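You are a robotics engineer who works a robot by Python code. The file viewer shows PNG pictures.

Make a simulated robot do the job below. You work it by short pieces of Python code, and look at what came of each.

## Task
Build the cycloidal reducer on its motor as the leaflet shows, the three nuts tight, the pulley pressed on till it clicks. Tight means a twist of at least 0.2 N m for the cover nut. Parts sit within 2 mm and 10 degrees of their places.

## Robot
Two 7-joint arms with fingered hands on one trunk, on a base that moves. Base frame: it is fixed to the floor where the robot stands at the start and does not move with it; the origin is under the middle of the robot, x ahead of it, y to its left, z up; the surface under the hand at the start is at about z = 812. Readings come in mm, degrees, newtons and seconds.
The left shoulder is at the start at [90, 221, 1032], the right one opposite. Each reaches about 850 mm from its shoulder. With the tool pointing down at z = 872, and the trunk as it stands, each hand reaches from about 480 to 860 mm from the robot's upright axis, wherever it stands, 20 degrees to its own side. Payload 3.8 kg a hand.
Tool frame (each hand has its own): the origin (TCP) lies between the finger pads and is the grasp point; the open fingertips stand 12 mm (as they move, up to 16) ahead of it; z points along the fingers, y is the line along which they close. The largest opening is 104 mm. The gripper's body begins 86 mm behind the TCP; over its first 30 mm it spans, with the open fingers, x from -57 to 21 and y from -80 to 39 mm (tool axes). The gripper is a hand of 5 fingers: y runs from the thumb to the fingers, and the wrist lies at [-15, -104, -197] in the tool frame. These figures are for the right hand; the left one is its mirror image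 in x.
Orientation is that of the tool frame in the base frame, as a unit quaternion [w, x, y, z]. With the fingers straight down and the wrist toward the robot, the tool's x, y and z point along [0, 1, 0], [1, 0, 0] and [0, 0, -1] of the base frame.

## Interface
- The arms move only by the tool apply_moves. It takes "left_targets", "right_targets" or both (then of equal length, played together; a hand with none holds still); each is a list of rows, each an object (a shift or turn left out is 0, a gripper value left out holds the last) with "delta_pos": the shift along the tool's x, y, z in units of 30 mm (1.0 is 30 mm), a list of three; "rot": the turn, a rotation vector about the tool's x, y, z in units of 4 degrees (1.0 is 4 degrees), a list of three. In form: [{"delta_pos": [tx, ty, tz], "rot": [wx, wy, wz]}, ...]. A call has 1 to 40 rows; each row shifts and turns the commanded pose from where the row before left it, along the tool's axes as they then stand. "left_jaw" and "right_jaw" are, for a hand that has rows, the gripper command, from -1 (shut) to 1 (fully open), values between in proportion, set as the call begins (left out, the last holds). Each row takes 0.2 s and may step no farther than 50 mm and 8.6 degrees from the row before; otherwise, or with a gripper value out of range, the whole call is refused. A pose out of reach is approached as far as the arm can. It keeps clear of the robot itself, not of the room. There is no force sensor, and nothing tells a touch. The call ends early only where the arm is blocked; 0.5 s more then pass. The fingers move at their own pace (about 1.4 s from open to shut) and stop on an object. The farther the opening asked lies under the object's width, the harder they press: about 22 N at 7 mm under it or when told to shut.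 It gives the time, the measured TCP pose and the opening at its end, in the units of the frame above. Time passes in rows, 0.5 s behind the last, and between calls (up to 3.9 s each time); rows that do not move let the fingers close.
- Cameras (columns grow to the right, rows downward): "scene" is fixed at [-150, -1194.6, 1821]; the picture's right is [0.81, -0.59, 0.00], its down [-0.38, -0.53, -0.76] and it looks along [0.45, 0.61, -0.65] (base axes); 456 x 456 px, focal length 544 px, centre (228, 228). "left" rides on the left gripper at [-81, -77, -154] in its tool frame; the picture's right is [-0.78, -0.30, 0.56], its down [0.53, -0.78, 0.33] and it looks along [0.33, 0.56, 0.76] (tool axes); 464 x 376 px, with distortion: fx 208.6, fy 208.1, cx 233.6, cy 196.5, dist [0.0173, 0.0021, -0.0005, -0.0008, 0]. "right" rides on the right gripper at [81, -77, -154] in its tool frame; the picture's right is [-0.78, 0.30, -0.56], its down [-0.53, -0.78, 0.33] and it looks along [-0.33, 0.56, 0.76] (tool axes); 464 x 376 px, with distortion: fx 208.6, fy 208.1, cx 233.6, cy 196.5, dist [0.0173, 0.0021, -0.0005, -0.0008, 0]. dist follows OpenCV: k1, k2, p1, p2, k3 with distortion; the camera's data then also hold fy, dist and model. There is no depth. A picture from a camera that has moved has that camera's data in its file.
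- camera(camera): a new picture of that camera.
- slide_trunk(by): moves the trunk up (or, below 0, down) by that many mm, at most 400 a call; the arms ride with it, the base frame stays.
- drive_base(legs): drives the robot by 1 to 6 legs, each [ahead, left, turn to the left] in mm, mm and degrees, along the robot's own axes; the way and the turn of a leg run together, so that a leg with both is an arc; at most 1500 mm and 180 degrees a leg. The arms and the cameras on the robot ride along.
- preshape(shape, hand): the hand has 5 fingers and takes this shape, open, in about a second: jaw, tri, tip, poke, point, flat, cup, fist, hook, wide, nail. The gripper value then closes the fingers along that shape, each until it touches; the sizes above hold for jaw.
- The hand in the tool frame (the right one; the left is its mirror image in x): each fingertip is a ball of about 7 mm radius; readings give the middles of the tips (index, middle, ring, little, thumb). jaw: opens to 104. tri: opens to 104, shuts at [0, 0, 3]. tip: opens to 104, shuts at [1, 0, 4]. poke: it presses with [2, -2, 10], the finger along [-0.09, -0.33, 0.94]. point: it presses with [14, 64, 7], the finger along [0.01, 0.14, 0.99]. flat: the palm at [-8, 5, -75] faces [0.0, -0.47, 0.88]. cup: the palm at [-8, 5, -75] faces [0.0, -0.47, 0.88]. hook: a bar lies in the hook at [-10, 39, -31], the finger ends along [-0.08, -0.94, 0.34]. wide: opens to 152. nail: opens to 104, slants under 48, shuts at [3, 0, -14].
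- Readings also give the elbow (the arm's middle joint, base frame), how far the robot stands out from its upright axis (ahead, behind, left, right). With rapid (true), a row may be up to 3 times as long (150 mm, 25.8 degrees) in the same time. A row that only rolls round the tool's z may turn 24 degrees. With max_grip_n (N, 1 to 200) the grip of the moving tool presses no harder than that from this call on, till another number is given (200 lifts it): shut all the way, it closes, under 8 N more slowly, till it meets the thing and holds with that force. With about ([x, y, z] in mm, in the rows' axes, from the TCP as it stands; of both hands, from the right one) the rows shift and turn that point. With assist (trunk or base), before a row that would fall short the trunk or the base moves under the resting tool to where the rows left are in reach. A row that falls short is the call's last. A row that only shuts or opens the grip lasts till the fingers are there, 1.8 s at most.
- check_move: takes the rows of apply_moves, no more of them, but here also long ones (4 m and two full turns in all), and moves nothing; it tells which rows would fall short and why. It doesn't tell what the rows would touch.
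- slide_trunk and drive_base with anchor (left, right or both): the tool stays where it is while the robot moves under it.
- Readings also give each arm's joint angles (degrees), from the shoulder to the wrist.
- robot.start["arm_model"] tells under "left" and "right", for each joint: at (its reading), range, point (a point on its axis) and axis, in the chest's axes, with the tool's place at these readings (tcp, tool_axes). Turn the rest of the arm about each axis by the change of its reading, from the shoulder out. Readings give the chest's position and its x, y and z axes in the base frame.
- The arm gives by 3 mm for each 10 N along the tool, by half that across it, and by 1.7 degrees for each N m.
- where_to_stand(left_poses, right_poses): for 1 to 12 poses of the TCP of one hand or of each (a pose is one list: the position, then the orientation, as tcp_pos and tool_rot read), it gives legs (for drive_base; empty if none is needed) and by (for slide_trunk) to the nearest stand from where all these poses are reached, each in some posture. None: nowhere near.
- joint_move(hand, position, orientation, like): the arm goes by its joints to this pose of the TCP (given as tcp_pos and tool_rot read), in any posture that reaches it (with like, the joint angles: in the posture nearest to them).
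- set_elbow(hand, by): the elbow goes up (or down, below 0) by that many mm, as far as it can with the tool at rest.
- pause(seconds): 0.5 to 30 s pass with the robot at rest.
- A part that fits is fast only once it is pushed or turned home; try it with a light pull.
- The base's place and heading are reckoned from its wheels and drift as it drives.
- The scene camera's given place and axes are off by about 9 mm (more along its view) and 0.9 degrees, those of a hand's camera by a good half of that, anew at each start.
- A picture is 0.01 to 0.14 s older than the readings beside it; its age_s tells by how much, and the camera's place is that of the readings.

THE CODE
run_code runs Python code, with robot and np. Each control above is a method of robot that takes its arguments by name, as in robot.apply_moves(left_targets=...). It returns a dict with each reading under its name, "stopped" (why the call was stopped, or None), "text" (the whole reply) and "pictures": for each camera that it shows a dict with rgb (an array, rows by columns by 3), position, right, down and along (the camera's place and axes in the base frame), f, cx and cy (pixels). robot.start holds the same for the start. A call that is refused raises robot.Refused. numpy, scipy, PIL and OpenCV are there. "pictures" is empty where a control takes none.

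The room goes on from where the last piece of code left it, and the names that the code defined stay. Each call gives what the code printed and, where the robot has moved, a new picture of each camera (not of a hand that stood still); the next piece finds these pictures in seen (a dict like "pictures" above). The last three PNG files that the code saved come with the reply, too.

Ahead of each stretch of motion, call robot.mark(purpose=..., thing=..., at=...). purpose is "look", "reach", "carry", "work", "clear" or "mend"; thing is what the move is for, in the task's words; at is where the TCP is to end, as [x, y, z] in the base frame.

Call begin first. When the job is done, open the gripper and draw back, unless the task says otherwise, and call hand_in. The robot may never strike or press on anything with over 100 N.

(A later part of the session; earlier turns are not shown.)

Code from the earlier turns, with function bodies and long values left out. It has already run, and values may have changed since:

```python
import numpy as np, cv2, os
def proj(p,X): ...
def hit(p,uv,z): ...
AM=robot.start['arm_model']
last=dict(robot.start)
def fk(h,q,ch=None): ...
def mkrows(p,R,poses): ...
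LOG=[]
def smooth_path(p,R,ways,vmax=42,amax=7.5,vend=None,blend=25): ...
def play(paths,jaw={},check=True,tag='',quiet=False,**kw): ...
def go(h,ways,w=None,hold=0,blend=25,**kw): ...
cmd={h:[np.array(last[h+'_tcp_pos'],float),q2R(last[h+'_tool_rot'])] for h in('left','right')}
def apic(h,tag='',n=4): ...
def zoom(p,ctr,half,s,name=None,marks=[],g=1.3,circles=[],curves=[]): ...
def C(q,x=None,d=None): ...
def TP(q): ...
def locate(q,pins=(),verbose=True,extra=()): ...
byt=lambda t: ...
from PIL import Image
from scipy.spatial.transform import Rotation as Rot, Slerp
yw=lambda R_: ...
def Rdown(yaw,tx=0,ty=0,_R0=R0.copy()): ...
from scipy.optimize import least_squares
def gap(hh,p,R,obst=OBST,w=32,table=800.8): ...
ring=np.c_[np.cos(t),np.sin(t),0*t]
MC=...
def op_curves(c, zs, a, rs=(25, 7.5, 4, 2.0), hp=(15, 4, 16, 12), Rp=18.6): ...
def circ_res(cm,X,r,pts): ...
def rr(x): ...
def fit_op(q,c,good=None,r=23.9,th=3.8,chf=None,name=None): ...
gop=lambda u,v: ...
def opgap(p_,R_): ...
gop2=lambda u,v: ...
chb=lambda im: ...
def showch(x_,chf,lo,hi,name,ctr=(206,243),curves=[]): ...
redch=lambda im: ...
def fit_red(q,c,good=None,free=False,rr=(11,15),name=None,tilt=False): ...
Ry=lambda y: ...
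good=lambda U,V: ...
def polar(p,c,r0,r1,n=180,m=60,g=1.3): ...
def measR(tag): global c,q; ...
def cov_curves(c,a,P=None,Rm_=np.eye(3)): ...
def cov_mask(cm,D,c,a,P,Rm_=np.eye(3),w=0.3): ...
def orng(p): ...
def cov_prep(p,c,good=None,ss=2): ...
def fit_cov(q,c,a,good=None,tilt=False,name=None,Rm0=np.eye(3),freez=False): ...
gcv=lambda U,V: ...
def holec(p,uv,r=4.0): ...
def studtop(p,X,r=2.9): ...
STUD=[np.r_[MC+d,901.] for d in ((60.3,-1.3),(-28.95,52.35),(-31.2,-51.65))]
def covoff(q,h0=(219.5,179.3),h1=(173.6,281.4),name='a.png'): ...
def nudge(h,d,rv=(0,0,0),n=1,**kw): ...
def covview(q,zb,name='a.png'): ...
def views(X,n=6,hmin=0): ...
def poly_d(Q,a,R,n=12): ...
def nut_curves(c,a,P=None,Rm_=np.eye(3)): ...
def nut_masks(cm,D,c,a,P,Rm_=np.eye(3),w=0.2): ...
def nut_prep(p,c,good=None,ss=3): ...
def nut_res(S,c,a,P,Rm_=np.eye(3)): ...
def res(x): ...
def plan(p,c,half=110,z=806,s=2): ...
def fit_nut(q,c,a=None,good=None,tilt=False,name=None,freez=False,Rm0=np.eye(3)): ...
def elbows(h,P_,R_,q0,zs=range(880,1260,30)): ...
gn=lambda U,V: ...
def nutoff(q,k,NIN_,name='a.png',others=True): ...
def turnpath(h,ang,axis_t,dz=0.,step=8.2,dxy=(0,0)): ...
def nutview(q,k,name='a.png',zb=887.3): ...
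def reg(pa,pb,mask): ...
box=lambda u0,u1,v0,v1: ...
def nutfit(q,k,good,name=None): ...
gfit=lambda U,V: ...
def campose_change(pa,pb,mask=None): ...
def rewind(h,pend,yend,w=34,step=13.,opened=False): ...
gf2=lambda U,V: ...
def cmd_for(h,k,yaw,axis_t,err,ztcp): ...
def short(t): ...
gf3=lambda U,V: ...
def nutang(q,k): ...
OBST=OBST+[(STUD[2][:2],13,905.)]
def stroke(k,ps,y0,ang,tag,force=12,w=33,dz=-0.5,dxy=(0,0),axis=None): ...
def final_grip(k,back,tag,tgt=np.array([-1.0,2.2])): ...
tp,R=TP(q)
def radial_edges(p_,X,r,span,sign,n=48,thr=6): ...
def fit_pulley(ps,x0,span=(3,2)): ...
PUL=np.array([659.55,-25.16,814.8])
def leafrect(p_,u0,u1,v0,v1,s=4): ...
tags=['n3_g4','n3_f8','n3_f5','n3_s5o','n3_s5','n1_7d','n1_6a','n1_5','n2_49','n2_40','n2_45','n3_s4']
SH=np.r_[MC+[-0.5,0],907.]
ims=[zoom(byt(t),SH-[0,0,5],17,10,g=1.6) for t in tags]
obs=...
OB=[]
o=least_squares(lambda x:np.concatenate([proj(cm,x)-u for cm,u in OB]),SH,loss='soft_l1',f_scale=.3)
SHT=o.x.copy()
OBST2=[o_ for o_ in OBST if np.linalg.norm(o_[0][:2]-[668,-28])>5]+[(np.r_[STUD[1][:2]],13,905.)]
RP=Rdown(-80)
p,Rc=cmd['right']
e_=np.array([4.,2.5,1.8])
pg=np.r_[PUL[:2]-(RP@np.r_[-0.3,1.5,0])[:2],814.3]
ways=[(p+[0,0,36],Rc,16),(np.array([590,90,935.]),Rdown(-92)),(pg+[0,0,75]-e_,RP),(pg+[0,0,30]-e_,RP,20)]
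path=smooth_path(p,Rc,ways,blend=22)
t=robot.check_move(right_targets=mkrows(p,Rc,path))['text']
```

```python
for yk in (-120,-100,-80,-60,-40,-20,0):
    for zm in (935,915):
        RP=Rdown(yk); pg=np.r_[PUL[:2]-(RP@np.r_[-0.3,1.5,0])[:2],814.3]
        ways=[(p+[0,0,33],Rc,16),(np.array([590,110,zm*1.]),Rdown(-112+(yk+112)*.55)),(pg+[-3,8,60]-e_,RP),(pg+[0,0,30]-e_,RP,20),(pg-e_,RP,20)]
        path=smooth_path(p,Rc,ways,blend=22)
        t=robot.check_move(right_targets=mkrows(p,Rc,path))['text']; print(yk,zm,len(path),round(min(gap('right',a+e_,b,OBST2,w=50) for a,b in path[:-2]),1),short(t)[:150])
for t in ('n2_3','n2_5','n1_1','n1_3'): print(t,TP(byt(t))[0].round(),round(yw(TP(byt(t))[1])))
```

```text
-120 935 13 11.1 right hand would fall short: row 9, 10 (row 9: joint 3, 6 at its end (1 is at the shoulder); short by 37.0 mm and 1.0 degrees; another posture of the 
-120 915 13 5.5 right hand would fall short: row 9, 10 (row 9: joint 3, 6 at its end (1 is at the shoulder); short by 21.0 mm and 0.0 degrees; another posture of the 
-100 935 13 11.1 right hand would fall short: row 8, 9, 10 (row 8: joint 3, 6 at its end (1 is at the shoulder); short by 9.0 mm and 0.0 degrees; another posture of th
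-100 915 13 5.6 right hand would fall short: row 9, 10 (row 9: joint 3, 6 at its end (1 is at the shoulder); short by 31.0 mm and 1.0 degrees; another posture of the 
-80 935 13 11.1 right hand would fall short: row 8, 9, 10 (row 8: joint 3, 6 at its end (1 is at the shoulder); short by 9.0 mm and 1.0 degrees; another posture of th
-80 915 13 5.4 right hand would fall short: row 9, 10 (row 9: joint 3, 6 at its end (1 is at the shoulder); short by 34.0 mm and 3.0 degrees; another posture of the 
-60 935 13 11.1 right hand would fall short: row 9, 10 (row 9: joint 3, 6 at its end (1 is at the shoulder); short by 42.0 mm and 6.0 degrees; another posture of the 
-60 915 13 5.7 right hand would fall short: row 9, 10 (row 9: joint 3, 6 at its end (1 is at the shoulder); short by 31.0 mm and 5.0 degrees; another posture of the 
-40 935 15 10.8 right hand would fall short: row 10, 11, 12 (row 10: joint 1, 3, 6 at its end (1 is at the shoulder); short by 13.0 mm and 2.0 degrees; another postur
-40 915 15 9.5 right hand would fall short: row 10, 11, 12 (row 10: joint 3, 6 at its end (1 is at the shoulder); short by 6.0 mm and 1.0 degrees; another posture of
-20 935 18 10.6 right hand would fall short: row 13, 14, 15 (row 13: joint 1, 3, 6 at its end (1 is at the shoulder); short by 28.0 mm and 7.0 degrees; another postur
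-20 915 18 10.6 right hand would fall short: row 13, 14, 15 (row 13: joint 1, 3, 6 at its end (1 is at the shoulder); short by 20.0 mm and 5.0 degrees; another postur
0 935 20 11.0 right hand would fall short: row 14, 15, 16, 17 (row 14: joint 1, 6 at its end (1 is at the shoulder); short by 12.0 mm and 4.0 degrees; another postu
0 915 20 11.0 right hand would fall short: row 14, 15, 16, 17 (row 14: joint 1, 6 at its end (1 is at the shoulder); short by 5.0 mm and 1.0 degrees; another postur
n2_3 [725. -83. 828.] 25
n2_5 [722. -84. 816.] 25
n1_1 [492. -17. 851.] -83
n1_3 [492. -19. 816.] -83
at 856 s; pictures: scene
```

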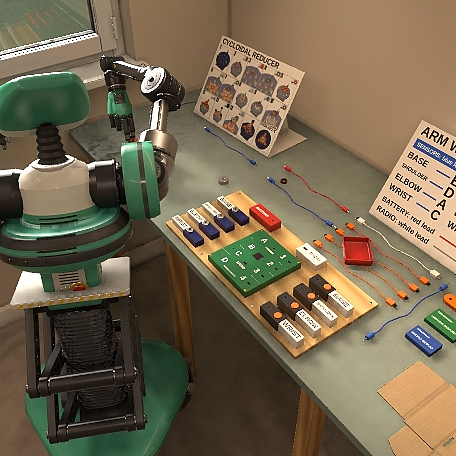

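```python
print(AM['right']['range']); print({k:v for k,v in last.items() if 'chest' in k or 'trunk' in k or 'base' in k})
q0=np.array(last['right_joint angles']); a,b,J=fk('right',q0); print(a,np.round(J,0)); print(LOG[-1].keys())
for yk in (-100,-80,-40,0,30):
    RP=Rdown(yk); pg=np.r_[PUL[:2]-(RP@np.r_[-0.3,1.5,0])[:2],814.3]
    print(yk)
    for e in elbows('right',pg,RP,q0,zs=range(1200,940,-25)): print('  ',e)
```

```text
[[-66.0, 170.0], [-23.0, 147.0], [-147.0, 147.0], [2.0, 144.0], [-164.0, 164.0], [-115.0, 115.0], [-172.0, 172.0]]
{'trunk travel left (down, up)': [-123.0, 334.0], 'chest position': [117.6, -99.1, 1039.6], 'chest axes': [[0.4299, 0.8562, -0.2866], [-0.8937, 0.4487, 0.0], [0.1286, 0.2562, 0.958]]}
[489.99496543 266.56002346 901.86618238] [[ 271. -133. 1028.]
 [ 332. -164. 1028.]
 [ 389. -109. 1066.]
 [ 509.   42. 1139.]
 [ 527.  150. 1138.]
 [ 515.  369. 1099.]
 [ 503.  338. 1055.]]
dict_keys(['position', 'right', 'down', 'along', 'f', 'cx', 'cy', 'fy', 'dist', 'model', 'age_s', 'rgb', 'hand', 'tp', 'tR', 'tag', 'tips', 'w', 'i', 'd', 'pose'])
-100
-80
-40
   (array([ 586., -277., 1125.]), array([  26.,  111.,  -20.,  132., -105.,   98.,  -39.]))
   (array([ 590., -285., 1100.]), array([  32.,  106.,  -24.,  132., -108.,  102.,  -40.]))
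   (array([ 593., -291., 1075.]), array([  43.,  101.,  -34.,  132., -111.,  107.,  -42.]))
   (array([ 595., -294., 1050.]), array([  66.,   97.,  -54.,  132., -114.,  111.,  -44.]))
   (array([ 594., -296., 1027.]), array([ 106.,   96.,  -93.,  132., -118.,  115.,  -46.]))
0
   (array([ 522., -308., 1200.]), array([  38.,  131.,  -41.,  143., -118.,   61.,  -66.]))
   (array([ 530., -325., 1175.]), array([  45.,  126.,  -45.,  143., -119.,   66.,  -69.]))
   (array([ 535., -338., 1150.]), array([  52.,  122.,  -50.,  143., -121.,   71.,  -72.]))
   (array([ 539., -349., 1125.]), array([  61.,  119.,  -56.,  143., -122.,   75.,  -75.]))
   (array([ 542., -357., 1100.]), array([  71.,  116.,  -64.,  143., -124.,   79.,  -78.]))
   (array([ 543., -363., 1075.]), array([  82.,  114.,  -73.,  143., -126.,   83.,  -80.]))
   (array([ 544., -367., 1050.]), array([  95.,  113.,  -84.,  143., -128.,   87.,  -83.]))
   (array([ 543., -369., 1025.]), array([ 107.,  113.,  -94.,  143., -130.,   90.,  -86.]))
   (array([ 541., -369., 1000.]), array([ 120.,  114., -105.,  143., -133.,   94.,  -89.]))
   (array([ 538., -367.,  975.]), array([ 131.,  116., -114.,  143., -135.,   97.,  -92.]))
   (array([ 534., -363.,  950.]), array([ 141.,  118., -122.,  143., -138.,  100.,  -96.]))
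30
   (array([ 486., -346., 1200.]), array([  50.,  136.,  -57.,  143., -122.,   36.,  -98.]))
   (array([ 490., -364., 1175.]), array([  57.,  133.,  -61.,  143., -121.,   41., -103.]))
   (array([ 493., -378., 1150.]), array([  65.,  131.,  -66.,  143., -121.,   46., -107.]))
   (array([ 494., -389., 1125.]), array([  73.,  129.,  -71.,  143., -121.,   50., -110.]))
   (array([ 495., -398., 1100.]), array([  81.,  127.,  -76.,  143., -121.,   54., -113.]))
   (array([ 495., -404., 1075.]), array([  90.,  126.,  -82.,  143., -122.,   58., -116.]))
   (array([ 495., -408., 1050.]), array([  99.,  126.,  -88.,  143., -123.,   62., -119.]))
   (array([ 494., -410., 1025.]), array([ 107.,  126.,  -94.,  143., -124.,   66., -122.]))
   (array([ 492., -409., 1000.]), array([ 116.,  126., -100.,  143., -125.,   70., -125.]))
   (array([ 489., -407.,  975.]), array([ 124.,  128., -106.,  143., -126.,   73., -128.]))
   (array([ 486., -402.,  950.]), array([ 132.,  129., -111.,  143., -128.,   77., -131.]))
at 856 s; pictures: none, as the robot has not moved
```

```python
res_=[]
for yk in (-35,-20,-5):
  for via in ((560,190,938),(640,150,925),(700,110,900)):
    for fy in (0.7,1.0,1.3):
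        RP=Rdown(yk); pg=np.r_[PUL[:2]-(RP@np.r_[-0.3,1.5,0])[:2],814.3]
        ways=[(p+[0,0,33],Rdown(-108),16),(np.array(via,float),Rdown(-112+(yk+112)*fy)),(pg+[3,8,45]-e_,RP),(pg+[0,0,25]-e_,RP,20),(pg-e_,RP,20)]
        path=smooth_path(p,Rc,ways,blend=22)
        t=robot.check_move(right_targets=mkrows(p,Rc,path))['text']; print(yk,via,fy,len(path),round(min(gap('right',a+e_,b,OBST2,w=50) for a,b in path[:-2]),1),short(t)[17:130])
```

```text
-35 (560, 190, 938) 0.7 17 10.0 fall short: row 14, 15 (row 14: joint 1, 3, 6 at its end (1 is at the shoulder); short by 35.0 mm and 3.0 degrees
-35 (560, 190, 938) 1.0 20 10.1 fall short: row 17, 18 (row 17: joint 1, 3, 6 at its end (1 is at the shoulder); short by 31.0 mm and 0.0 degrees
-35 (560, 190, 938) 1.3 23 10.2 fall short: row 20, 21 (row 20: joint 1, 3, 6 at its end (1 is at the shoulder); short by 36.0 mm and 3.0 degrees
-35 (640, 150, 925) 0.7 16 9.7 fall short: row 13, 14 (row 13: joint 3, 6 at its end (1 is at the shoulder); short by 36.0 mm and 4.0 degrees; a
-35 (640, 150, 925) 1.0 19 9.8 fall short: row 16, 17 (row 16: joint 1, 3, 6 at its end (1 is at the shoulder); short by 30.0 mm and 0.0 degrees
-35 (640, 150, 925) 1.3 22 10.0 fall short: row 19, 20 (row 19: joint 1, 3, 6 at its end (1 is at the shoulder); short by 32.0 mm and 4.0 degrees
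-35 (700, 110, 900) 0.7 15 6.0 fall short: row 12, 13 (row 12: joint 3, 6 at its end (1 is at the shoulder); short by 30.0 mm and 5.0 degrees; a
-35 (700, 110, 900) 1.0 18 0.8 fall short: row 15, 16 (row 15: joint 1, 3, 6 at its end (1 is at the shoulder); short by 24.0 mm and 0.0 degrees
-35 (700, 110, 900) 1.3 21 -0.6 fall short: row 18, 19 (row 18: joint 1, 3, 6 at its end (1 is at the shoulder); short by 23.0 mm and 3.0 degrees
-20 (560, 190, 938) 0.7 18 10.3 fall short: row 15, 16 (row 15: joint 1, 3, 6 at its end (1 is at the shoulder); short by 30.0 mm and 3.0 degrees
-20 (560, 190, 938) 1.0 22 10.1 fall short: row 19, 20 (row 19: joint 1, 6 at its end (1 is at the shoulder); short by 34.0 mm and 0.0 degrees; a
-20 (560, 190, 938) 1.3 26 10.0 
-20 (640, 150, 925) 0.7 17 10.0 fall short: row 14, 15 (row 14: joint 1, 3, 6 at its end (1 is at the shoulder); short by 28.0 mm and 4.0 degrees
-20 (640, 150, 925) 1.0 21 9.9 fall short: row 18, 19 (row 18: joint 1, 6 at its end (1 is at the shoulder); short by 29.0 mm and 0.0 degrees; a
-20 (640, 150, 925) 1.3 24 10.3 
-20 (700, 110, 900) 0.7 16 0.6 fall short: row 13, 14 (row 13: joint 1, 3, 6 at its end (1 is at the shoulder); short by 24.0 mm and 4.0 degrees
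-20 (700, 110, 900) 1.0 20 -2.0 
-20 (700, 110, 900) 1.3 24 -1.9 
-5 (560, 190, 938) 0.7 20 10.0 
-5 (560, 190, 938) 1.0 24 10.2 
-5 (560, 190, 938) 1.3 28 10.3 
-5 (640, 150, 925) 0.7 19 9.7 
-5 (640, 150, 925) 1.0 23 9.9 
-5 (640, 150, 925) 1.3 27 10.2 
-5 (700, 110, 900) 0.7 18 -0.7 
-5 (700, 110, 900) 1.0 22 -1.6 
-5 (700, 110, 900) 1.3 27 -1.1
at 856 s; pictures: scene
```

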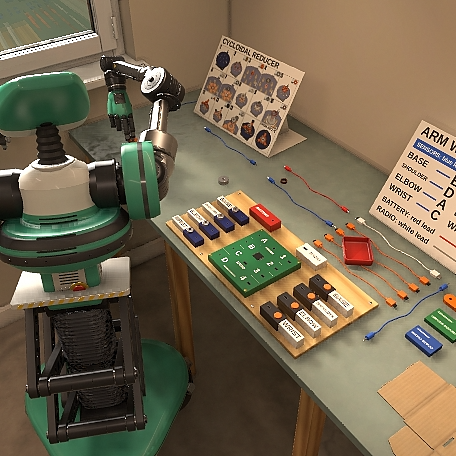

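```python
def track(h,path,q0):
    rg=np.array(AM[h]['range']); qq=np.array(q0,float); out=[]
    for P_,R_ in path:
        q1=qq.copy()
        def f(q):
            a,b,J=fk(h,q); return np.r_[a-P_,Rot.from_matrix(b.T@R_).as_rotvec()*300,0.03*(q-q1)]
        qq=least_squares(f,np.clip(qq,rg[:,0]+.1,rg[:,1]-.1),bounds=(rg[:,0],rg[:,1]),max_nfev=60).x; out.append((P_.round(),round(yw(R_)),fk(h,qq)[2][3].round(),qq.round()))
    return out
yk=-15; RP=Rdown(yk); pg=np.r_[PUL[:2]-(RP@np.r_[-0.3,1.5,0])[:2],814.3]
ways=[(p+[0,0,33],Rdown(-108),16),(np.array([620,150,930.]),Rdown(-40)),(pg+[3,8,45]-e_,RP),(pg+[0,0,25]-e_,RP,20),(pg-e_,RP,20)]
path=smooth_path(p,Rc,ways,blend=22)
for x_ in track('right',path,q0): print(*x_)
print(elbows('right',np.array([640,110,915.]),Rdown(-20),np.array([100,60,-90,110,-110,90,-60.]),zs=range(1260,980,-25)))
```

```text
[485. 263. 916.] -110 [ 508.   39. 1147.] [ 135.   18. -128.   61.  -36.  115.   27.]
[487. 262. 929.] -108 [ 498.   38. 1162.] [ 138.   15. -133.   60.  -33.  115.   22.]
[500. 251. 933.] -100 [ 499.   30. 1172.] [ 141.   16. -135.   64.  -36.  115.   14.]
[515. 238. 933.] -93 [ 507.   18. 1178.] [ 143.   19. -136.   69.  -41.  115.    8.]
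[529. 226. 932.] -86 [ 515.    5. 1184.] [ 145.   21. -136.   73.  -46.  114.    1.]
[544. 214. 932.] -78 [ 523.  -10. 1190.] [ 147.   24. -136.   78.  -51.  113.   -5.]
[559. 202. 931.] -71 [ 532.  -27. 1194.] [ 149.   27. -137.   83.  -56.  111.  -12.]
[573. 189. 931.] -64 [ 540.  -45. 1197.] [ 152.   31. -138.   88.  -61.  110.  -18.]
[588. 177. 931.] -56 [ 549.  -64. 1199.] [ 154.   34. -139.   93.  -67.  108.  -24.]
[602. 165. 930.] -49 [ 558.  -86. 1199.] [ 157.   38. -140.   98.  -72.  106.  -31.]
[616. 151. 929.] -42 [ 567. -110. 1197.] [ 160.   43. -142.  103.  -78.  105.  -37.]
[627. 118. 916.] -35 [ 581. -152. 1184.] [ 166.   51. -146.  112.  -85.  103.  -41.]
[635.  81. 900.] -30 [ 601. -201. 1141.] [ 169.   64. -147.  121.  -95.  107.  -46.]
[643.  44. 884.] -24 [ 610. -249. 1071.] [ 170.   81. -146.  129. -109.  114.  -55.]
[652.   7. 868.] -19 [ 594. -297. 1020.] [ 130.   96. -105.  136. -120.  115.  -68.]
[656. -20. 850.] -15 [ 571. -334. 1003.] [ 128.  105. -105.  140. -125.  110.  -75.]
[654. -27. 831.] -15 [ 564. -342. 1000.] [ 126.  108. -107.  141. -128.  108.  -75.]
[654. -27. 812.] -15 [ 563. -343. 1001.] [ 124.  108. -109.  141. -131.  105.  -73.]
[(array([ 594., -189., 1159.]), array([ 169.,   60., -147.,  118.,  -96.,  101.,  -55.])), (array([ 605., -190., 1135.]), array([ 162.,   64., -138.,  118.,  -99.,  106.,  -56.])), (array([ 613., -189., 1110.]), array([ 152.,   68., -126.,  118., -103.,  111.,  -57.])), (array([ 619., -187., 1088.]), array([ 141.,   70., -113.,  118., -107.,  115.,  -58.]))]
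at 856 s; pictures: none, as the robot has not moved
```

```python
def circle(h,P_,R_,qs,j1s=range(170,20,-15)):
    rg=np.array(AM[h]['range']); qq=np.clip(qs,rg[:,0]+.1,rg[:,1]-.1)
    for j1 in j1s:
        def f(q):
            a,b,J=fk(h,q); return np.r_[a-P_,Rot.from_matrix(b.T@R_).as_rotvec()*300,0.5*(q[0]-j1)]
        s=least_squares(f,qq,bounds=(rg[:,0],rg[:,1]),max_nfev=80); qq=s.x
        print('   ',fk(h,s.x)[2][3].round(),s.x.round(),round(np.linalg.norm(s.fun[:6]),1))
for P_,y_ in (((640,70,895),-15),((648,30,880),-15),((654,0,865),-15),((655,-25,845),-10)):
    print(P_,y_); circle('right',np.array(P_,float),Rdown(y_),np.array([160,80,-140,129,-109,104,-55.]))
```

```text
(640, 70, 895) -15
    [ 609. -238. 1091.] [ 170.   77. -145.  128. -108.  108.  -62.] 0.0
    [ 614. -237. 1070.] [ 155.   80. -129.  128. -111.  112.  -63.] 0.0
    [ 616. -235. 1057.] [ 140.   82. -113.  128. -113.  114.  -64.] 0.0
    [ 616. -235. 1049.] [ 130.   82. -102.  128. -114.  115.  -65.] 2.4
    [ 616. -237. 1042.] [ 121.   83.  -93.  128. -116.  115.  -66.] 6.6
    [ 616. -241. 1035.] [ 108.   84.  -81.  129. -117.  115.  -67.] 10.9
    [ 614. -245. 1029.] [  94.   85.  -66.  129. -118.  115.  -68.] 14.7
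    [ 613. -250. 1024.] [  80.   85.  -52.  130. -119.  115.  -69.] 17.9
    [ 612. -254. 1021.] [  66.   86.  -38.  131. -119.  115.  -69.] 20.8
    [ 610. -258. 1019.] [  53.   86.  -24.  131. -119.  115.  -70.] 23.4
(648, 30, 880) -15
    [ 604. -274. 1024.] [ 167.   92. -140.  133. -119.  115.  -70.] 3.5
    [ 603. -277. 1025.] [ 154.   92. -127.  134. -119.  115.  -70.] 0.8
    [ 603. -278. 1028.] [ 140.   92. -113.  134. -118.  115.  -69.] 0.0
    [ 603. -278. 1030.] [ 125.   92.  -98.  134. -118.  114.  -69.] 0.0
    [ 603. -278. 1033.] [ 110.   92.  -84.  134. -118.  114.  -69.] 0.0
    [ 603. -279. 1035.] [  95.   92.  -69.  134. -117.  113.  -69.] 0.0
    [ 602. -279. 1039.] [  80.   92.  -54.  134. -117.  113.  -68.] 0.0
    [ 602. -280. 1043.] [  65.   93.  -39.  134. -116.  112.  -68.] 0.0
    [ 601. -281. 1052.] [  50.   95.  -25.  134. -115.  111.  -67.] 0.0
    [ 595. -283. 1083.] [  35.  101.  -12.  134. -111.  105.  -65.] 0.0
(654, 0, 865) -15
    [ 586. -307.  990.] [ 152.  102. -126.  137. -126.  115.  -76.] 4.9
    [ 586. -308.  994.] [ 149.  102. -122.  137. -125.  115.  -75.] 1.9
    [ 586. -309. 1004.] [ 140.  101. -114.  137. -124.  114.  -74.] 0.0
    [ 586. -312. 1017.] [ 125.  100. -100.  137. -122.  112.  -73.] 0.0
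    [ 585. -313. 1029.] [ 110.  100.  -86.  137. -120.  110.  -71.] 0.0
    [ 584. -314. 1042.] [  95.  100.  -72.  137. -118.  108.  -70.] 0.0
    [ 582. -315. 1057.] [  80.  101.  -58.  137. -116.  105.  -69.] 0.0
    [ 579. -315. 1078.] [  65.  104.  -44.  137. -114.  102.  -67.] 0.0
    [ 572. -312. 1112.] [  50.  110.  -32.  137. -110.   96.  -65.] 0.0
    [ 548. -296. 1178.] [  35.  123.  -22.  137. -103.   83.  -61.] 0.0
(655, -25, 845) -10
    [ 553. -333.  933.] [ 158.  116. -131.  142. -137.  115.  -90.] 1.8
    [ 555. -335.  941.] [ 155.  115. -129.  142. -135.  114.  -89.] 0.0
    [ 558. -344.  974.] [ 140.  111. -116.  142. -131.  110.  -84.] 0.0
    [ 559. -348. 1001.] [ 125.  109. -103.  142. -127.  106.  -81.] 0.0
    [ 559. -350. 1025.] [ 110.  108.  -90.  142. -124.  102.  -78.] 0.0
    [ 558. -351. 1049.] [  95.  109.  -77.  142. -122.   99.  -76.] 0.0
    [ 555. -349. 1076.] [  80.  111.  -64.  142. -119.   94.  -73.] 0.0
    [ 550. -344. 1109.] [  65.  115.  -51.  142. -116.   89.  -70.] 0.0
    [ 538. -331. 1155.] [  50.  122.  -40.  142. -111.   81.  -67.] 0.0
    [ 511. -296. 1221.] [  35.  135.  -31.  142. -105.   67.  -62.] 0.0
at 856 s; pictures: none, as the robot has not moved
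```

```python
yk=-8; RP=Rdown(yk); pg=np.r_[PUL[:2]-(RP@np.r_[-0.3,1.5,0])[:2],814.3]
ways=[(p+[0,0,33],Rdown(-108),16),(np.array([610,150,930.]),Rdown(-42)),(np.array([652,-2,862.]),RP)]
path=smooth_path(p,Rc,ways,blend=22)
print(len(path),round(min(gap('right',a+e_,b,OBST2,w=50) for a,b in path),1))
t=robot.check_move(right_targets=mkrows(p,Rc,path))['text']; print(short(t))
for x_ in track('right',path,q0)[-5:]: print(*x_)
if 'fall short' not in t:
    robot.mark(purpose='reach',thing='pulley',at=pg.tolist())
    play({'right':path},jaw={'right':50},check=False)
```

```text
16 10.1
ok
[619. 116. 915.] -34 [ 582. -154. 1183.] [ 166.   52. -146.  114.  -85.  104.  -40.]
[628.  83. 900.] -27 [ 600. -201. 1142.] [ 169.   64. -147.  123.  -96.  106.  -47.]
[638.  50. 885.] -20 [ 610. -249. 1072.] [ 170.   81. -145.  131. -110.  113.  -58.]
[646.  18. 871.] -12 [ 595. -293. 1004.] [ 155.   98. -129.  137. -123.  115.  -74.]
[652.  -2. 862.] -8 [ 576. -319.  973.] [ 153.  106. -125.  140. -129.  113.  -85.]
right tcp [656.4   1.6 862.8] err [4.4 3.6 0.8] roterr [-0.01 -0.16  0.13] w 49.3 elbow [578.0, -321.8, 991.1] q [ 141  104 -115  139 -126  110  -83]
at 860 s; pictures: scene, right
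```

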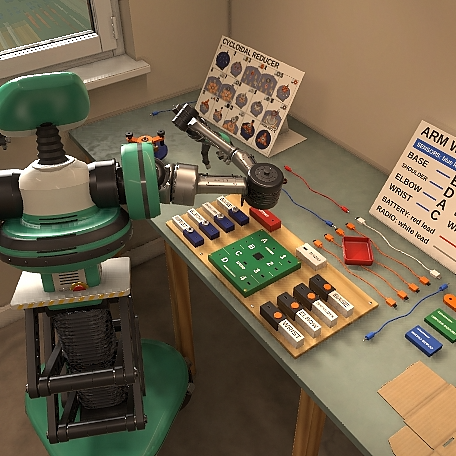

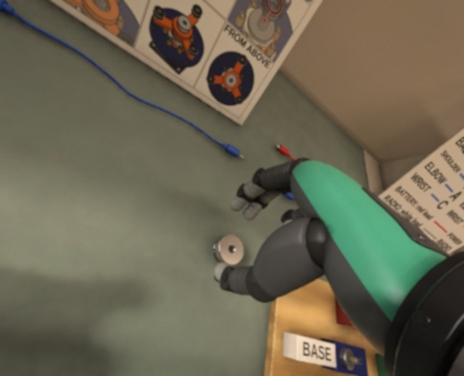

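```python
q=apic('right','p1'); print(TP(q)[0])
def pul_on_table(q,z=815.1):
    x=np.r_[PUL[:2]]
    for it in range(3):
        eo=radial_edges(q,np.r_[x,z],16.6,3 if it==0 else 1.5,-1); eh=radial_edges(q,np.r_[x,z],4.43,2 if it==0 else 1.2,+1); cm=C(q)
        Po=np.array([hit(cm,u,z)[:2] for u in eo]); Ph=np.array([hit(cm,u,z)[:2] for u in eh])
        o=least_squares(lambda y:np.r_[np.linalg.norm(Po-y[:2],axis=1)-y[2],np.linalg.norm(Ph-y[:2],axis=1)-y[3]],np.r_[x,16.6,4.4],loss='soft_l1',f_scale=.3); x=o.x[:2]
    print(o.x.round(2),len(Po),len(Ph)); return np.r_[x,z]
X=pul_on_table(q); zoom(q,X,30,12,'a.png',g=1.4,curves=[X+16.6*ring,X+4.43*ring,np.r_[X[:2],800.6]+17*ring])
circle('right',pg,RP,np.array(last['right_joint angles']),j1s=(155,141,125))
```

```text
[655.9774422    1.04730248 862.59878522]
[659.86 -26.12  16.66   4.28] 46 37
    [ 542. -342.  923.] [ 155.  119. -134.  142. -142.  110.  -91.] 0.0
    [ 550. -350.  961.] [ 141.  114. -123.  142. -137.  105.  -86.] 0.0
    [ 555. -354.  994.] [ 125.  111. -110.  142. -133.  101.  -81.] 0.0
at 860 s; pictures: a.png
```

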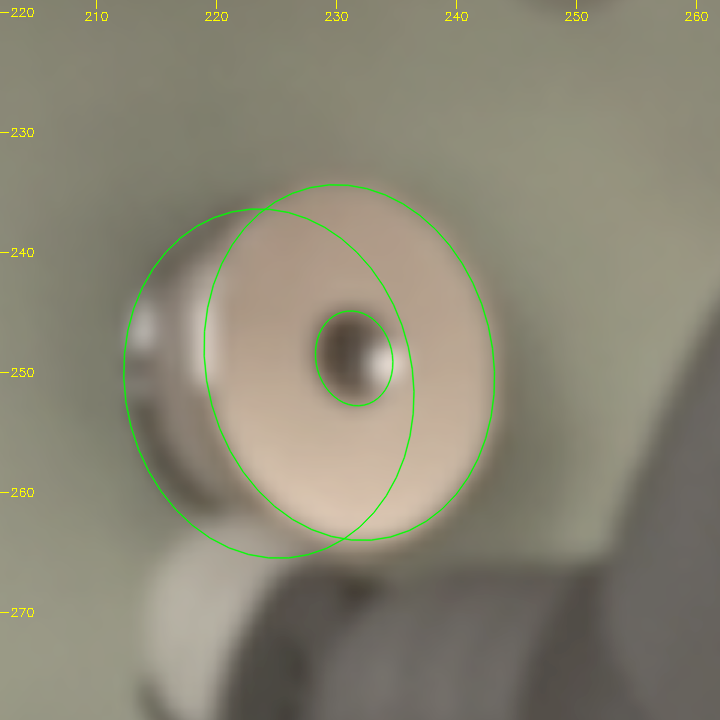

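```python
PUL=np.array([659.8,-25.9,814.8]); e_=TP(q)[0]-cmd['right'][0]
pg=np.r_[PUL[:2]-(RP@np.r_[-0.3,1.5,0])[:2],815.4]
go('right',[(pg+[0,0,24]-e_,RP,20),(pg-e_,RP,10)],blend=8)
q=apic('right','p2'); X=pul_on_table(q); tp,R=TP(q); print('in tool',R.T@(X-tp),q['tips'][[0,1,4]])
zoom(q,X,36,10,'a.png',g=1.4,curves=[X+16.6*ring,X+4.43*ring,np.r_[X[:2],800.6]+17*ring])
```

```text
right tcp [660.  -24.4 816.3] err [5.6 4.  1.5] roterr [-0.01 -0.16  0.13] w 49.3 elbow [550.3, -350.7, 982.3] q [ 132  112 -116  142 -134  102  -83]
Traceback (most recent call last):
  File "code469", line 4, in <module>
    q=apic('right','p2'); X=pul_on_table(q); tp,R=TP(q); print('in tool',R.T@(X-tp),q['tips'][[0,1,4]])
                            ~~~~~~~~~~~~^^^
  File "code468", line 7, in pul_on_table
    o=least_squares(lambda y:np.r_[np.linalg.norm(Po-y[:2],axis=1)-y[2],np.linalg.norm(Ph-y[:2],axis=1)-y[3]],np.r_[x,16.6,4.4],loss='soft_l1',f_scale=.3); x=o.x[:2]
  File "code468", line 7, in <lambda>
    o=least_squares(lambda y:np.r_[np.linalg.norm(Po-y[:2],axis=1)-y[2],np.linalg.norm(Ph-y[:2],axis=1)-y[3]],np.r_[x,16.6,4.4],loss='soft_l1',f_scale=.3); x=o.x[:2]
                                                                                       ~~^~~~~~
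ValueError: operands could not be broadcast together with shapes (0,) (2,)
at 862 s; pictures: scene, right
```

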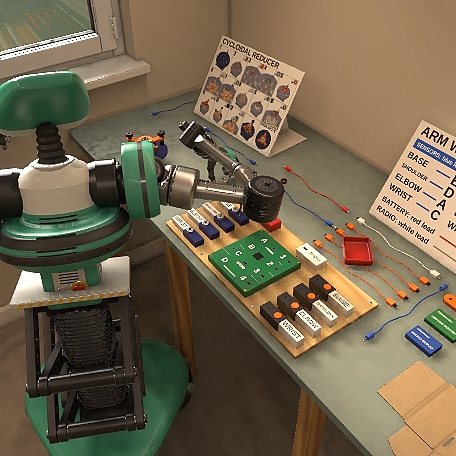

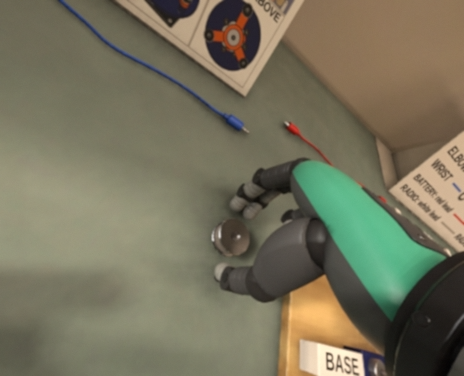

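```python
tp,R=TP(q); X=np.r_[PUL[:2],815.1]; print(tp,'in tool',R.T@(X-tp),q['tips'][[0,1,4]])
Image.fromarray(np.hstack([zoom(q,X,30,11,g=1.6,curves=[X+16.6*ring,X+4.43*ring,np.r_[X[:2],800.6]+17*ring]),zoom(q,X,30,11,g=1.8)])).save('a.png')
```

```text
[658.74492393 -24.36962554 816.6725512 ] in tool [-1.37089526  1.25281337  1.57456459] [[  9.3  32.3   3.9]
 [ -8.9  31.9   3.8]
 [  0.  -32.9   2.2]]
at 862 s; pictures: a.png
```

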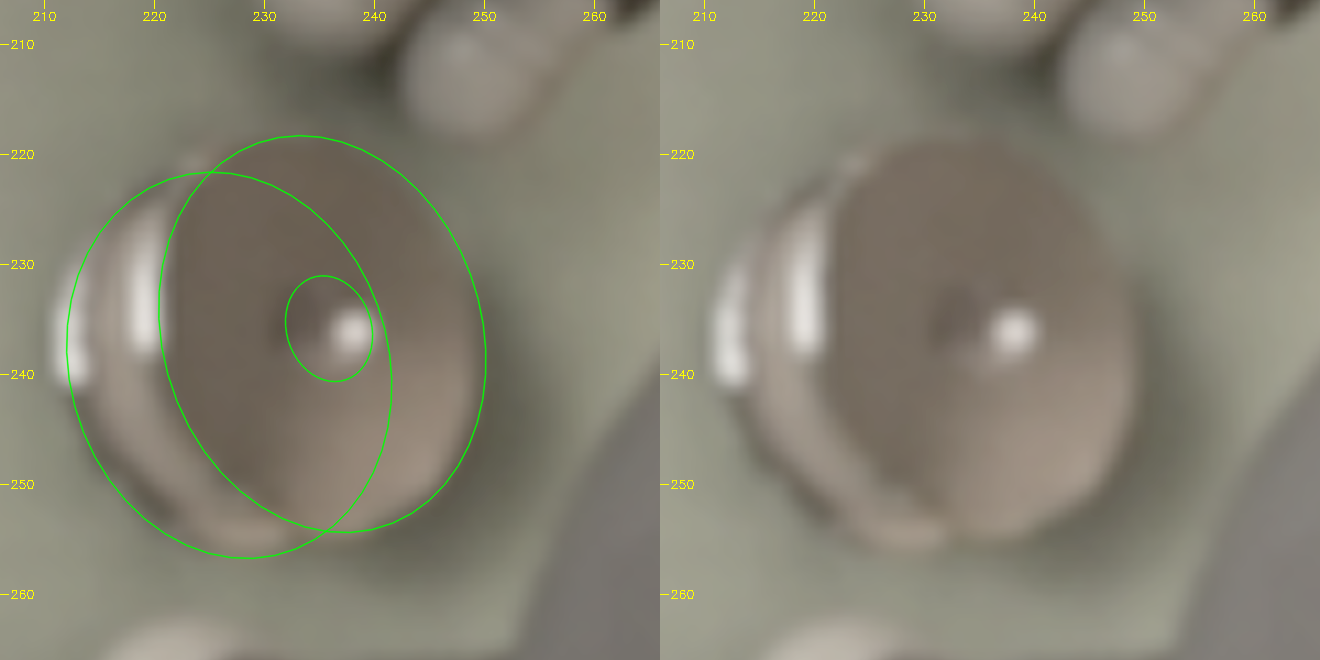

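```python
p,Rc=cmd['right']
play({'right':[(p+[0,0,-1.7],Rc)]*6},jaw={'right':0},check=False,max_grip_n=7)
q=apic('right','p3'); tp,R=TP(q); print(tp,'in tool',R.T@(X-tp),q['tips'][[0,1,4]],q['w'])
Image.fromarray(np.hstack([zoom(q,X,30,11,g=1.6,curves=[X+16.6*ring,X+4.43*ring,np.r_[X[:2],800.6]+17*ring]),zoom(q,X,30,11,g=1.8)])).save('a.png')
```

```text
right tcp [658.2 -25.5 815.5] err [3.8 2.9 2.4] roterr [-0.01 -0.16  0.05] w 25.2 elbow [552.3, -350.4, 983.3] q [ 132  112 -116  142 -135  102  -83]
[658.39874811 -25.60959086 815.30718955] in tool [-0.09346078  1.42757474  0.20992207] [[  8.6  17.6   4.4]
 [ -8.   18.8   4.1]
 [ -0.2 -22.3   3.2]] 25.2
at 863 s; pictures: scene, right, a.png
```

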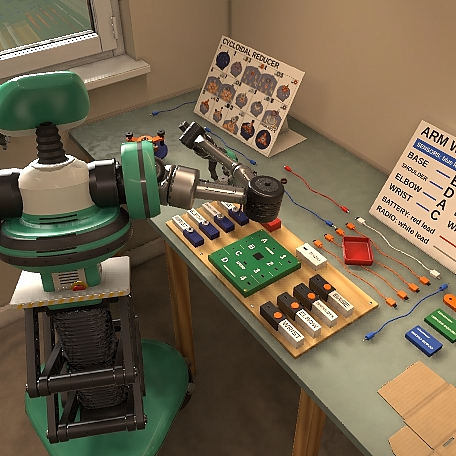

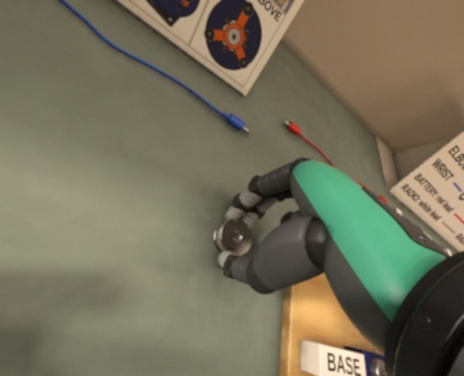

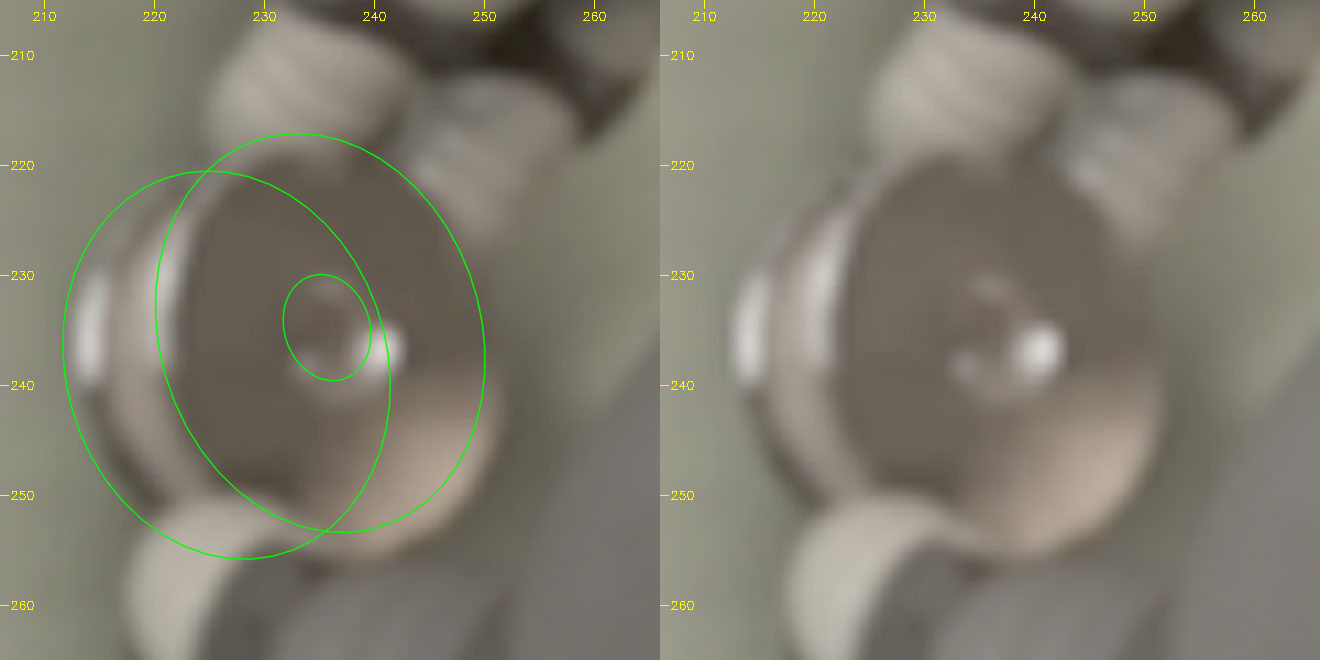

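```python
p,Rc=cmd['right']; e_=np.array([4.3,2.8,1.6]); PT=np.array([-1.3,-0.5,0.])
ph=np.r_[SHT[:2]-(RP@PT)[:2],927.]
ways=[(p+[0,0,30],RP,14),(np.array([625,35,905.])-e_,RP),(ph+[18,-30,12]-e_,RP,35),(ph+[0,0,7]-e_,RP,16),(ph-e_,RP,8)]
path=smooth_path(p,Rc,ways,blend=14)
print(len(path),[round(gap('right',a+e_,b,OBST2,w=28),1) for a,b in path])
t=robot.check_move(right_targets=mkrows(p,Rc,path))['text']; print(short(t))
for x_ in track('right',path,np.array(last['right_joint angles'])): print(*x_)
```

```text
13 [np.float64(13.6), np.float64(26.5), np.float64(51.0), np.float64(77.0), np.float64(93.8), np.float64(81.2), np.float64(63.0), np.float64(45.6), np.float64(28.6), np.float64(21.8), np.float64(19.8), np.float64(20.4), np.float64(15.9)]
ok
[654. -28. 826.] -8 [ 551. -355.  981.] [ 133.  112. -114.  143. -133.  104.  -84.]
[654. -27. 839.] -8 [ 553. -352.  982.] [ 134.  112. -113.  143. -131.  106.  -85.]
[643.  -8. 864.] -8 [ 574. -329.  996.] [ 137.  105. -111.  142. -125.  111.  -81.]
[628.  18. 890.] -8 [ 595. -296. 1020.] [ 139.   96. -110.  140. -119.  114.  -75.]
[613.  46. 907.] -8 [ 608. -263. 1050.] [ 163.   87. -132.  137. -112.  115.  -69.]
[596.  73. 913.] -8 [ 612. -232. 1090.] [ 161.   77. -130.  134. -106.  112.  -62.]
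[579. 101. 919.] -8 [ 609. -199. 1120.] [ 158.   68. -128.  131. -100.  109.  -57.]
[562. 129. 926.] -8 [ 603. -166. 1143.] [ 155.   60. -125.  127.  -96.  107.  -54.]
[546. 157. 932.] -8 [ 593. -134. 1160.] [ 153.   53. -123.  122.  -93.  106.  -52.]
[530. 182. 936.] -8 [ 582. -105. 1171.] [ 151.   47. -121.  117.  -91.  106.  -50.]
[523. 195. 935.] -8 [ 576.  -91. 1175.] [ 149.   44. -120.  115.  -90.  105.  -49.]
[515. 208. 932.] -8 [ 570.  -76. 1177.] [ 148.   41. -120.  113.  -89.  104.  -49.]
[514. 210. 925.] -8 [ 570.  -72. 1175.] [ 147.   41. -120.  113.  -90.  104.  -48.]
at 863 s; pictures: scene
```

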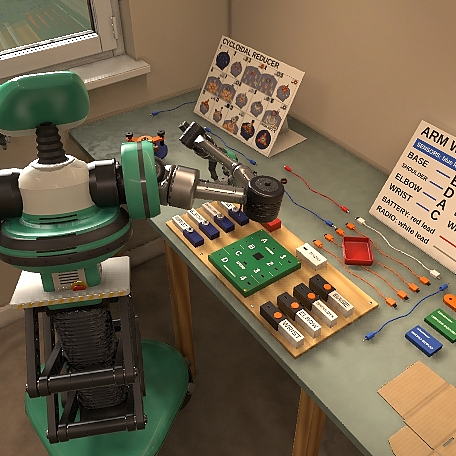

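```python
robot.mark(purpose='carry',thing='pulley',at=[float(ph[0]),float(ph[1]),912.])
play({'right':path},check=False)
q=apic('right','p4'); locate(q); tp,R=TP(q); print(tp,'shaft in tool',R.T@(SHT-tp),q['tips'][[0,1,4]],q['w'])
X=tp+R@np.array([-1.3,-0.5,0.4])
Image.fromarray(np.hstack([zoom(q,X-[0,0,12],36,9,g=1.6,curves=[X+16.6*ring,X+4.43*ring,X-[0,0,14.2]+17*ring,np.r_[MC,897]+25*ring,SHT+4*ring]),zoom(q,X-[0,0,12],36,9,g=1.8)])).save('a.png')
```

```text
right tcp [519.1 212.8 926.2] err [5.5 3.  0.8] roterr [-0.17 -0.15  0.05] w 21.2 elbow [553.0, -73.0, 1199.8] q [-26 143  52 112 -85  98 -49]
locate [-0.51 -0.83  0.03  0.06 -0.01  0.  ] rim pts 104 med 0.22 pins []
[517.95152928 212.24584816 926.56857591] shaft in tool [-0.90142083 -0.63047044 19.99004123] [[  9.4  16.8   3.5]
 [ -9.   16.5   3.8]
 [  0.2 -20.1   2.8]] 21.2
at 868 s; pictures: scene, right, a.png
```

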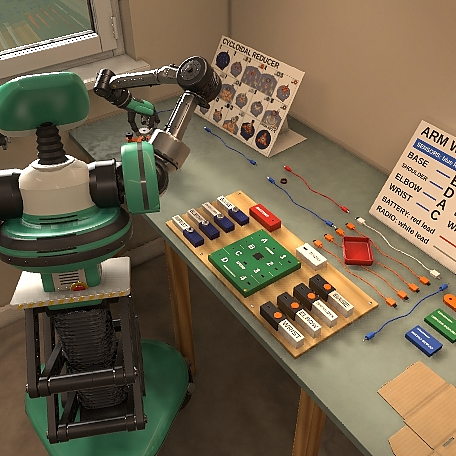

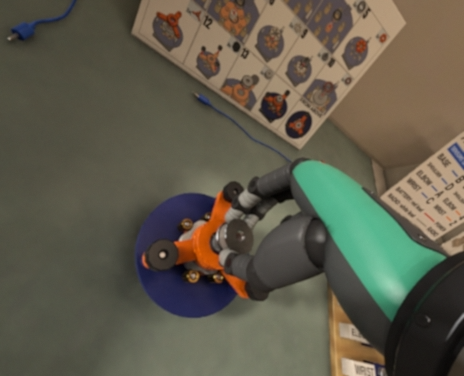

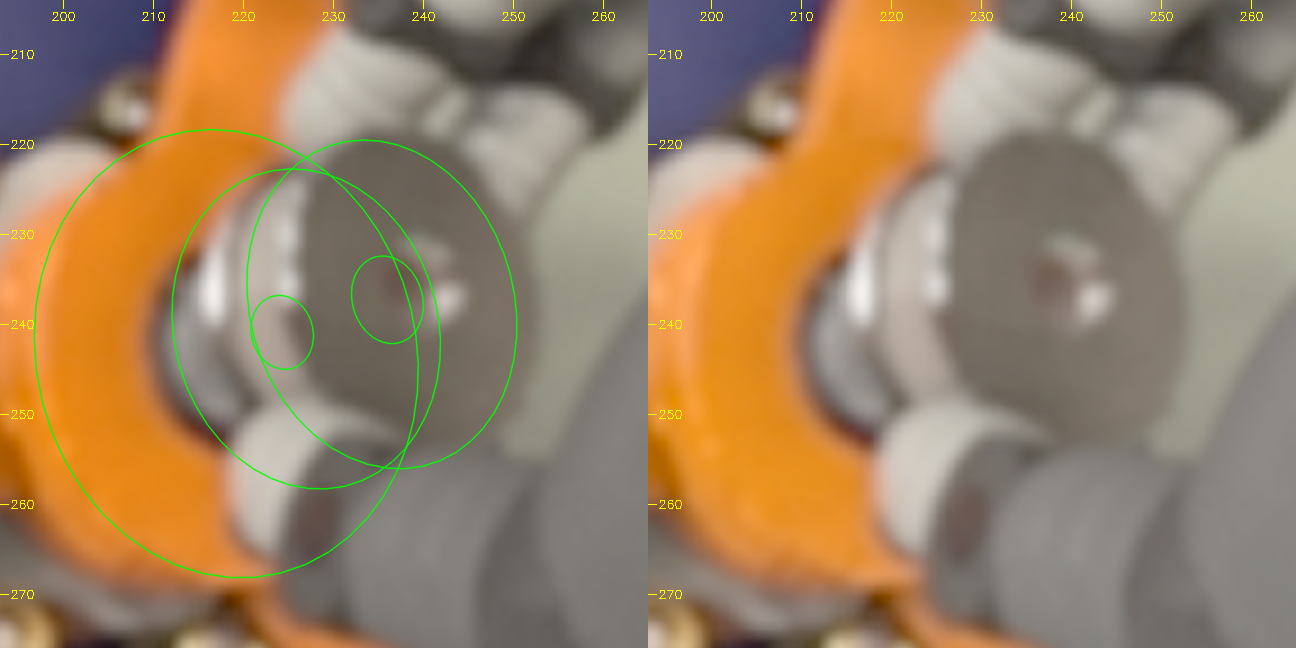

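```python
q=apic('right','p4b',n=8); locate(q); q3=byt('p3')
Image.fromarray(np.hstack([zoom(q3,(234,238),24,14,g=1.8),zoom(q,(234,238),24,14,g=1.8)])).save('a.png')
zoom(LOG[39],(207,35),(30,36),14,'b.png',g=1.4); print(q['tips'],q['w'])
```

```text
locate [-0.51 -0.83  0.02  0.06 -0.02  0.  ] rim pts 100 med 0.19 pins []
[[  9.4  16.8   3.5]
 [ -9.   16.5   3.8]
 [-24.3  -4.9 -64.6]
 [-37.3  -5.4 -71.4]
 [  0.2 -20.1   2.8]] 21.2
at 868 s; pictures: a.png, b.png
```

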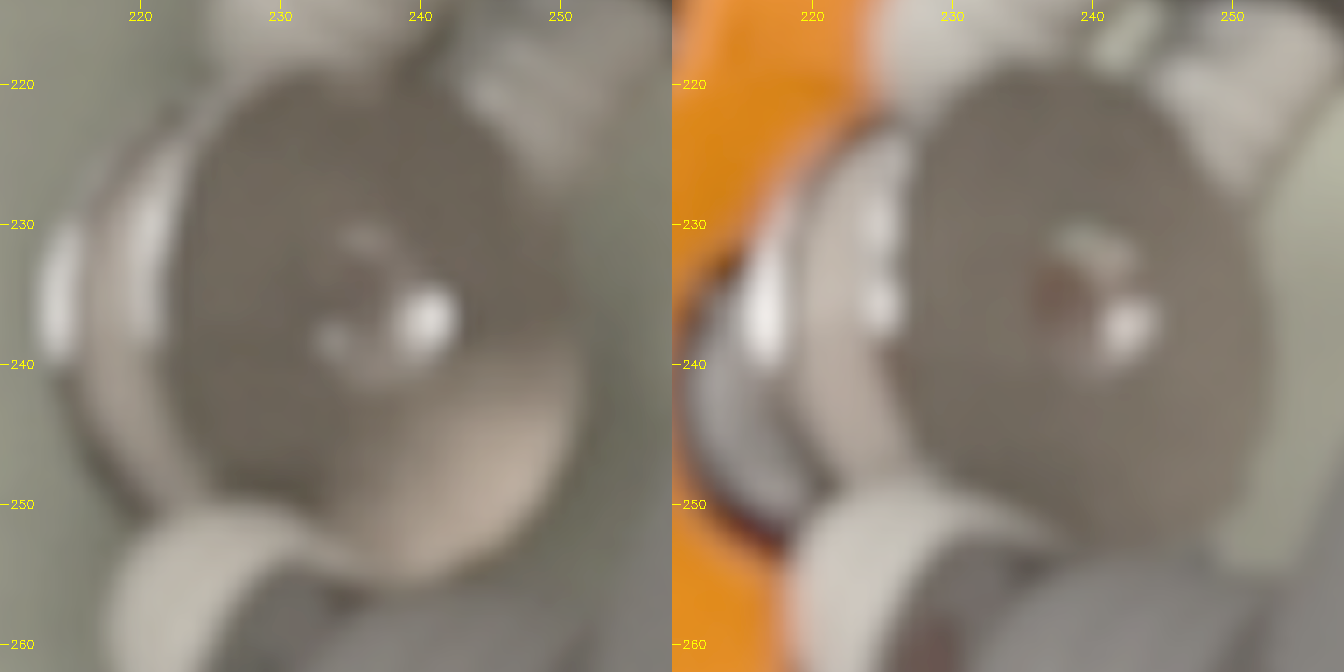

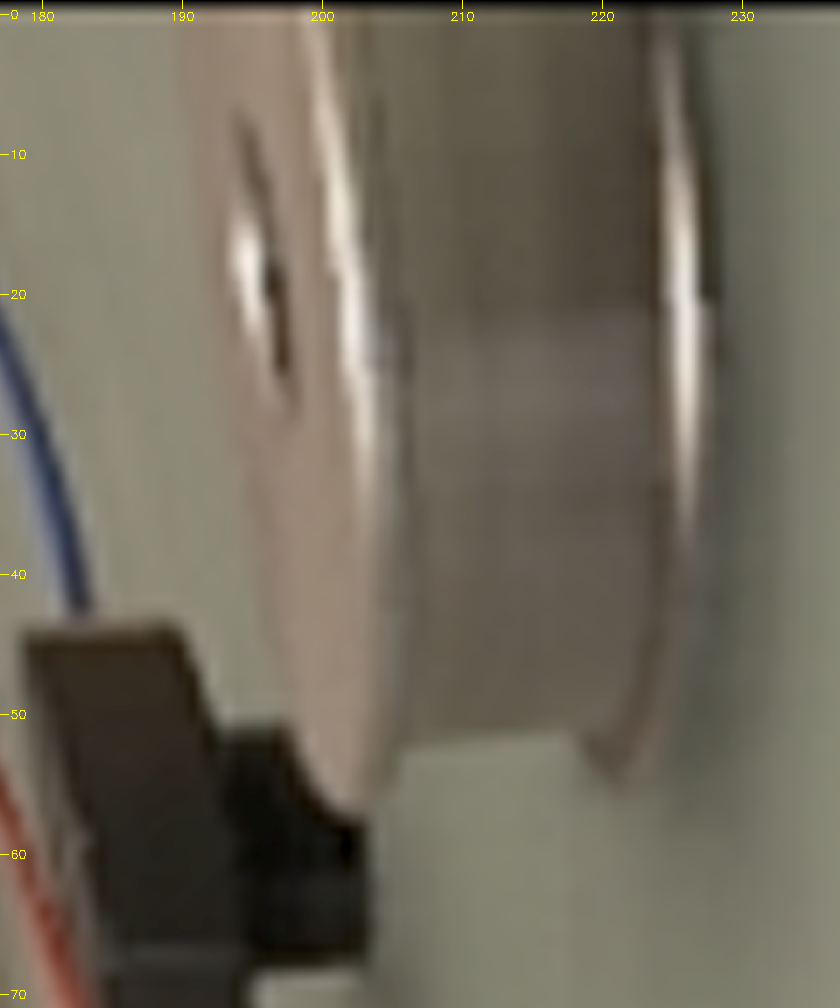

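```python
def tcam(q):
    """camera in tool frame"""
    tp,R=TP(q); cm=dict(C(q)); 
    cm['position']=R.T@(np.array(cm['position'])-tp)
    for k in ('right','down','along'): cm[k]=R.T@np.array(cm[k])
    return cm
def pul_curves(x,H=14.2):
    Rm=Rot.from_rotvec(np.radians([x[3],x[4],0])).as_matrix(); c=np.array(x[:3]); f=lambda r,z:c+(r*ring+[0,0,z])@Rm.T
    return dict(top=f(16.5,0),topo=f(17,0.8),hole=f(4.43,0),lowt=f(16.7,H-1.6),low=f(17,H-0.8),gro=f(15,H-1.6)),Rm
def dist_curve(cm,cu,U):
    P_=np.array(proj(cm,cu)); A=P_[:-1]; B=P_[1:]; out=[]; ctr=P_.mean(0)
    for u in U:
        t=np.clip(((u-A)*(B-A)).sum(1)/np.maximum(((B-A)**2).sum(1),1e-9),0,1); Q=A+t[:,None]*(B-A); i=np.argmin(np.linalg.norm(Q-u,axis=1))
        out.append(np.linalg.norm(Q[i]-u)*np.sign(np.linalg.norm(u-ctr)-np.linalg.norm(Q[i]-ctr)))
    return np.array(out)
def fit_pul(q,top,low,hl,x0,far=()):
    cm=tcam(q); T=lambda a:np.array(a,float).reshape(-1,2)/14+[210,214]
    def res(x):
        cu,_=pul_curves(x); r=[dist_curve(cm,cu['top'],T(top)),dist_curve(cm,cu['low'],T(low)),dist_curve(cm,cu['lowt'],T(hl)),(x[2]-x0[2:3])/6]
        if len(far): r.append(dist_curve(cm,cu['topo'],T(far)))
        return np.concatenate(r)
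    o=least_squares(res,np.array(x0,float),loss='soft_l1',f_scale=.4); print(o.x.round(2),o.fun.round(1)); return o.x
x3=fit_pul(q3,[(172,250),(166,320),(170,400),(190,460),(190,180),(215,130),(260,85)],[(38,310),(52,410),(85,470),(62,215),(110,160)],[(58,300)],[-1,0,0.3,0,0],far=[(310,68),(460,110),(520,185),(560,240),(582,330),(584,400),(570,470),(530,530),(480,565),(410,583)])
x4=fit_pul(q,[(240,160),(231,240),(228,320),(233,390),(250,450),(288,95)],[(72,300),(88,215),(130,150),(90,400),(135,475)],[(94,305)],[-1,0,-2,0,0],far=[(338,70),(388,66),(438,72),(498,115),(553,185),(583,240),(600,330),(600,400),(588,460),(563,510),(458,555)])
def pulview(q,x,ctr=(234,238),half=24,s=14):
    tp,R=TP(q); cu,_=pul_curves(x); return zoom(q,ctr,half,s,g=1.8,curves=[tp+cu[k]@R.T for k in ('top','hole','low')])
Image.fromarray(np.hstack([pulview(q3,x3),pulview(q,x4)])).save('a.png')
```

```text
[-0.42 -1.24 -2.97 -0.88  0.22] [-0.7 -0.4  0.4  0.9 -0.4  0.   0.4  0.6  0.2 -0.6  0.7  0.1 -0.  -0.5 -0.2 -0.2 -0.7  0.1  0.1  0.3  0.6  0.3 -0.3 -0.8]
[-2.65  0.31 -3.55  1.43  5.27] [ 0.1 -0.9 -0.7  0.   0.6  0.1  0.8  0.9  0.7  0.1 -0.9  0.  -0.3 -0.6 -0.5  0.  -0.1 -0.1  0.3  0.1  0.1  0.2  0.1 -2. ]
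at 868 s; pictures: a.png
```

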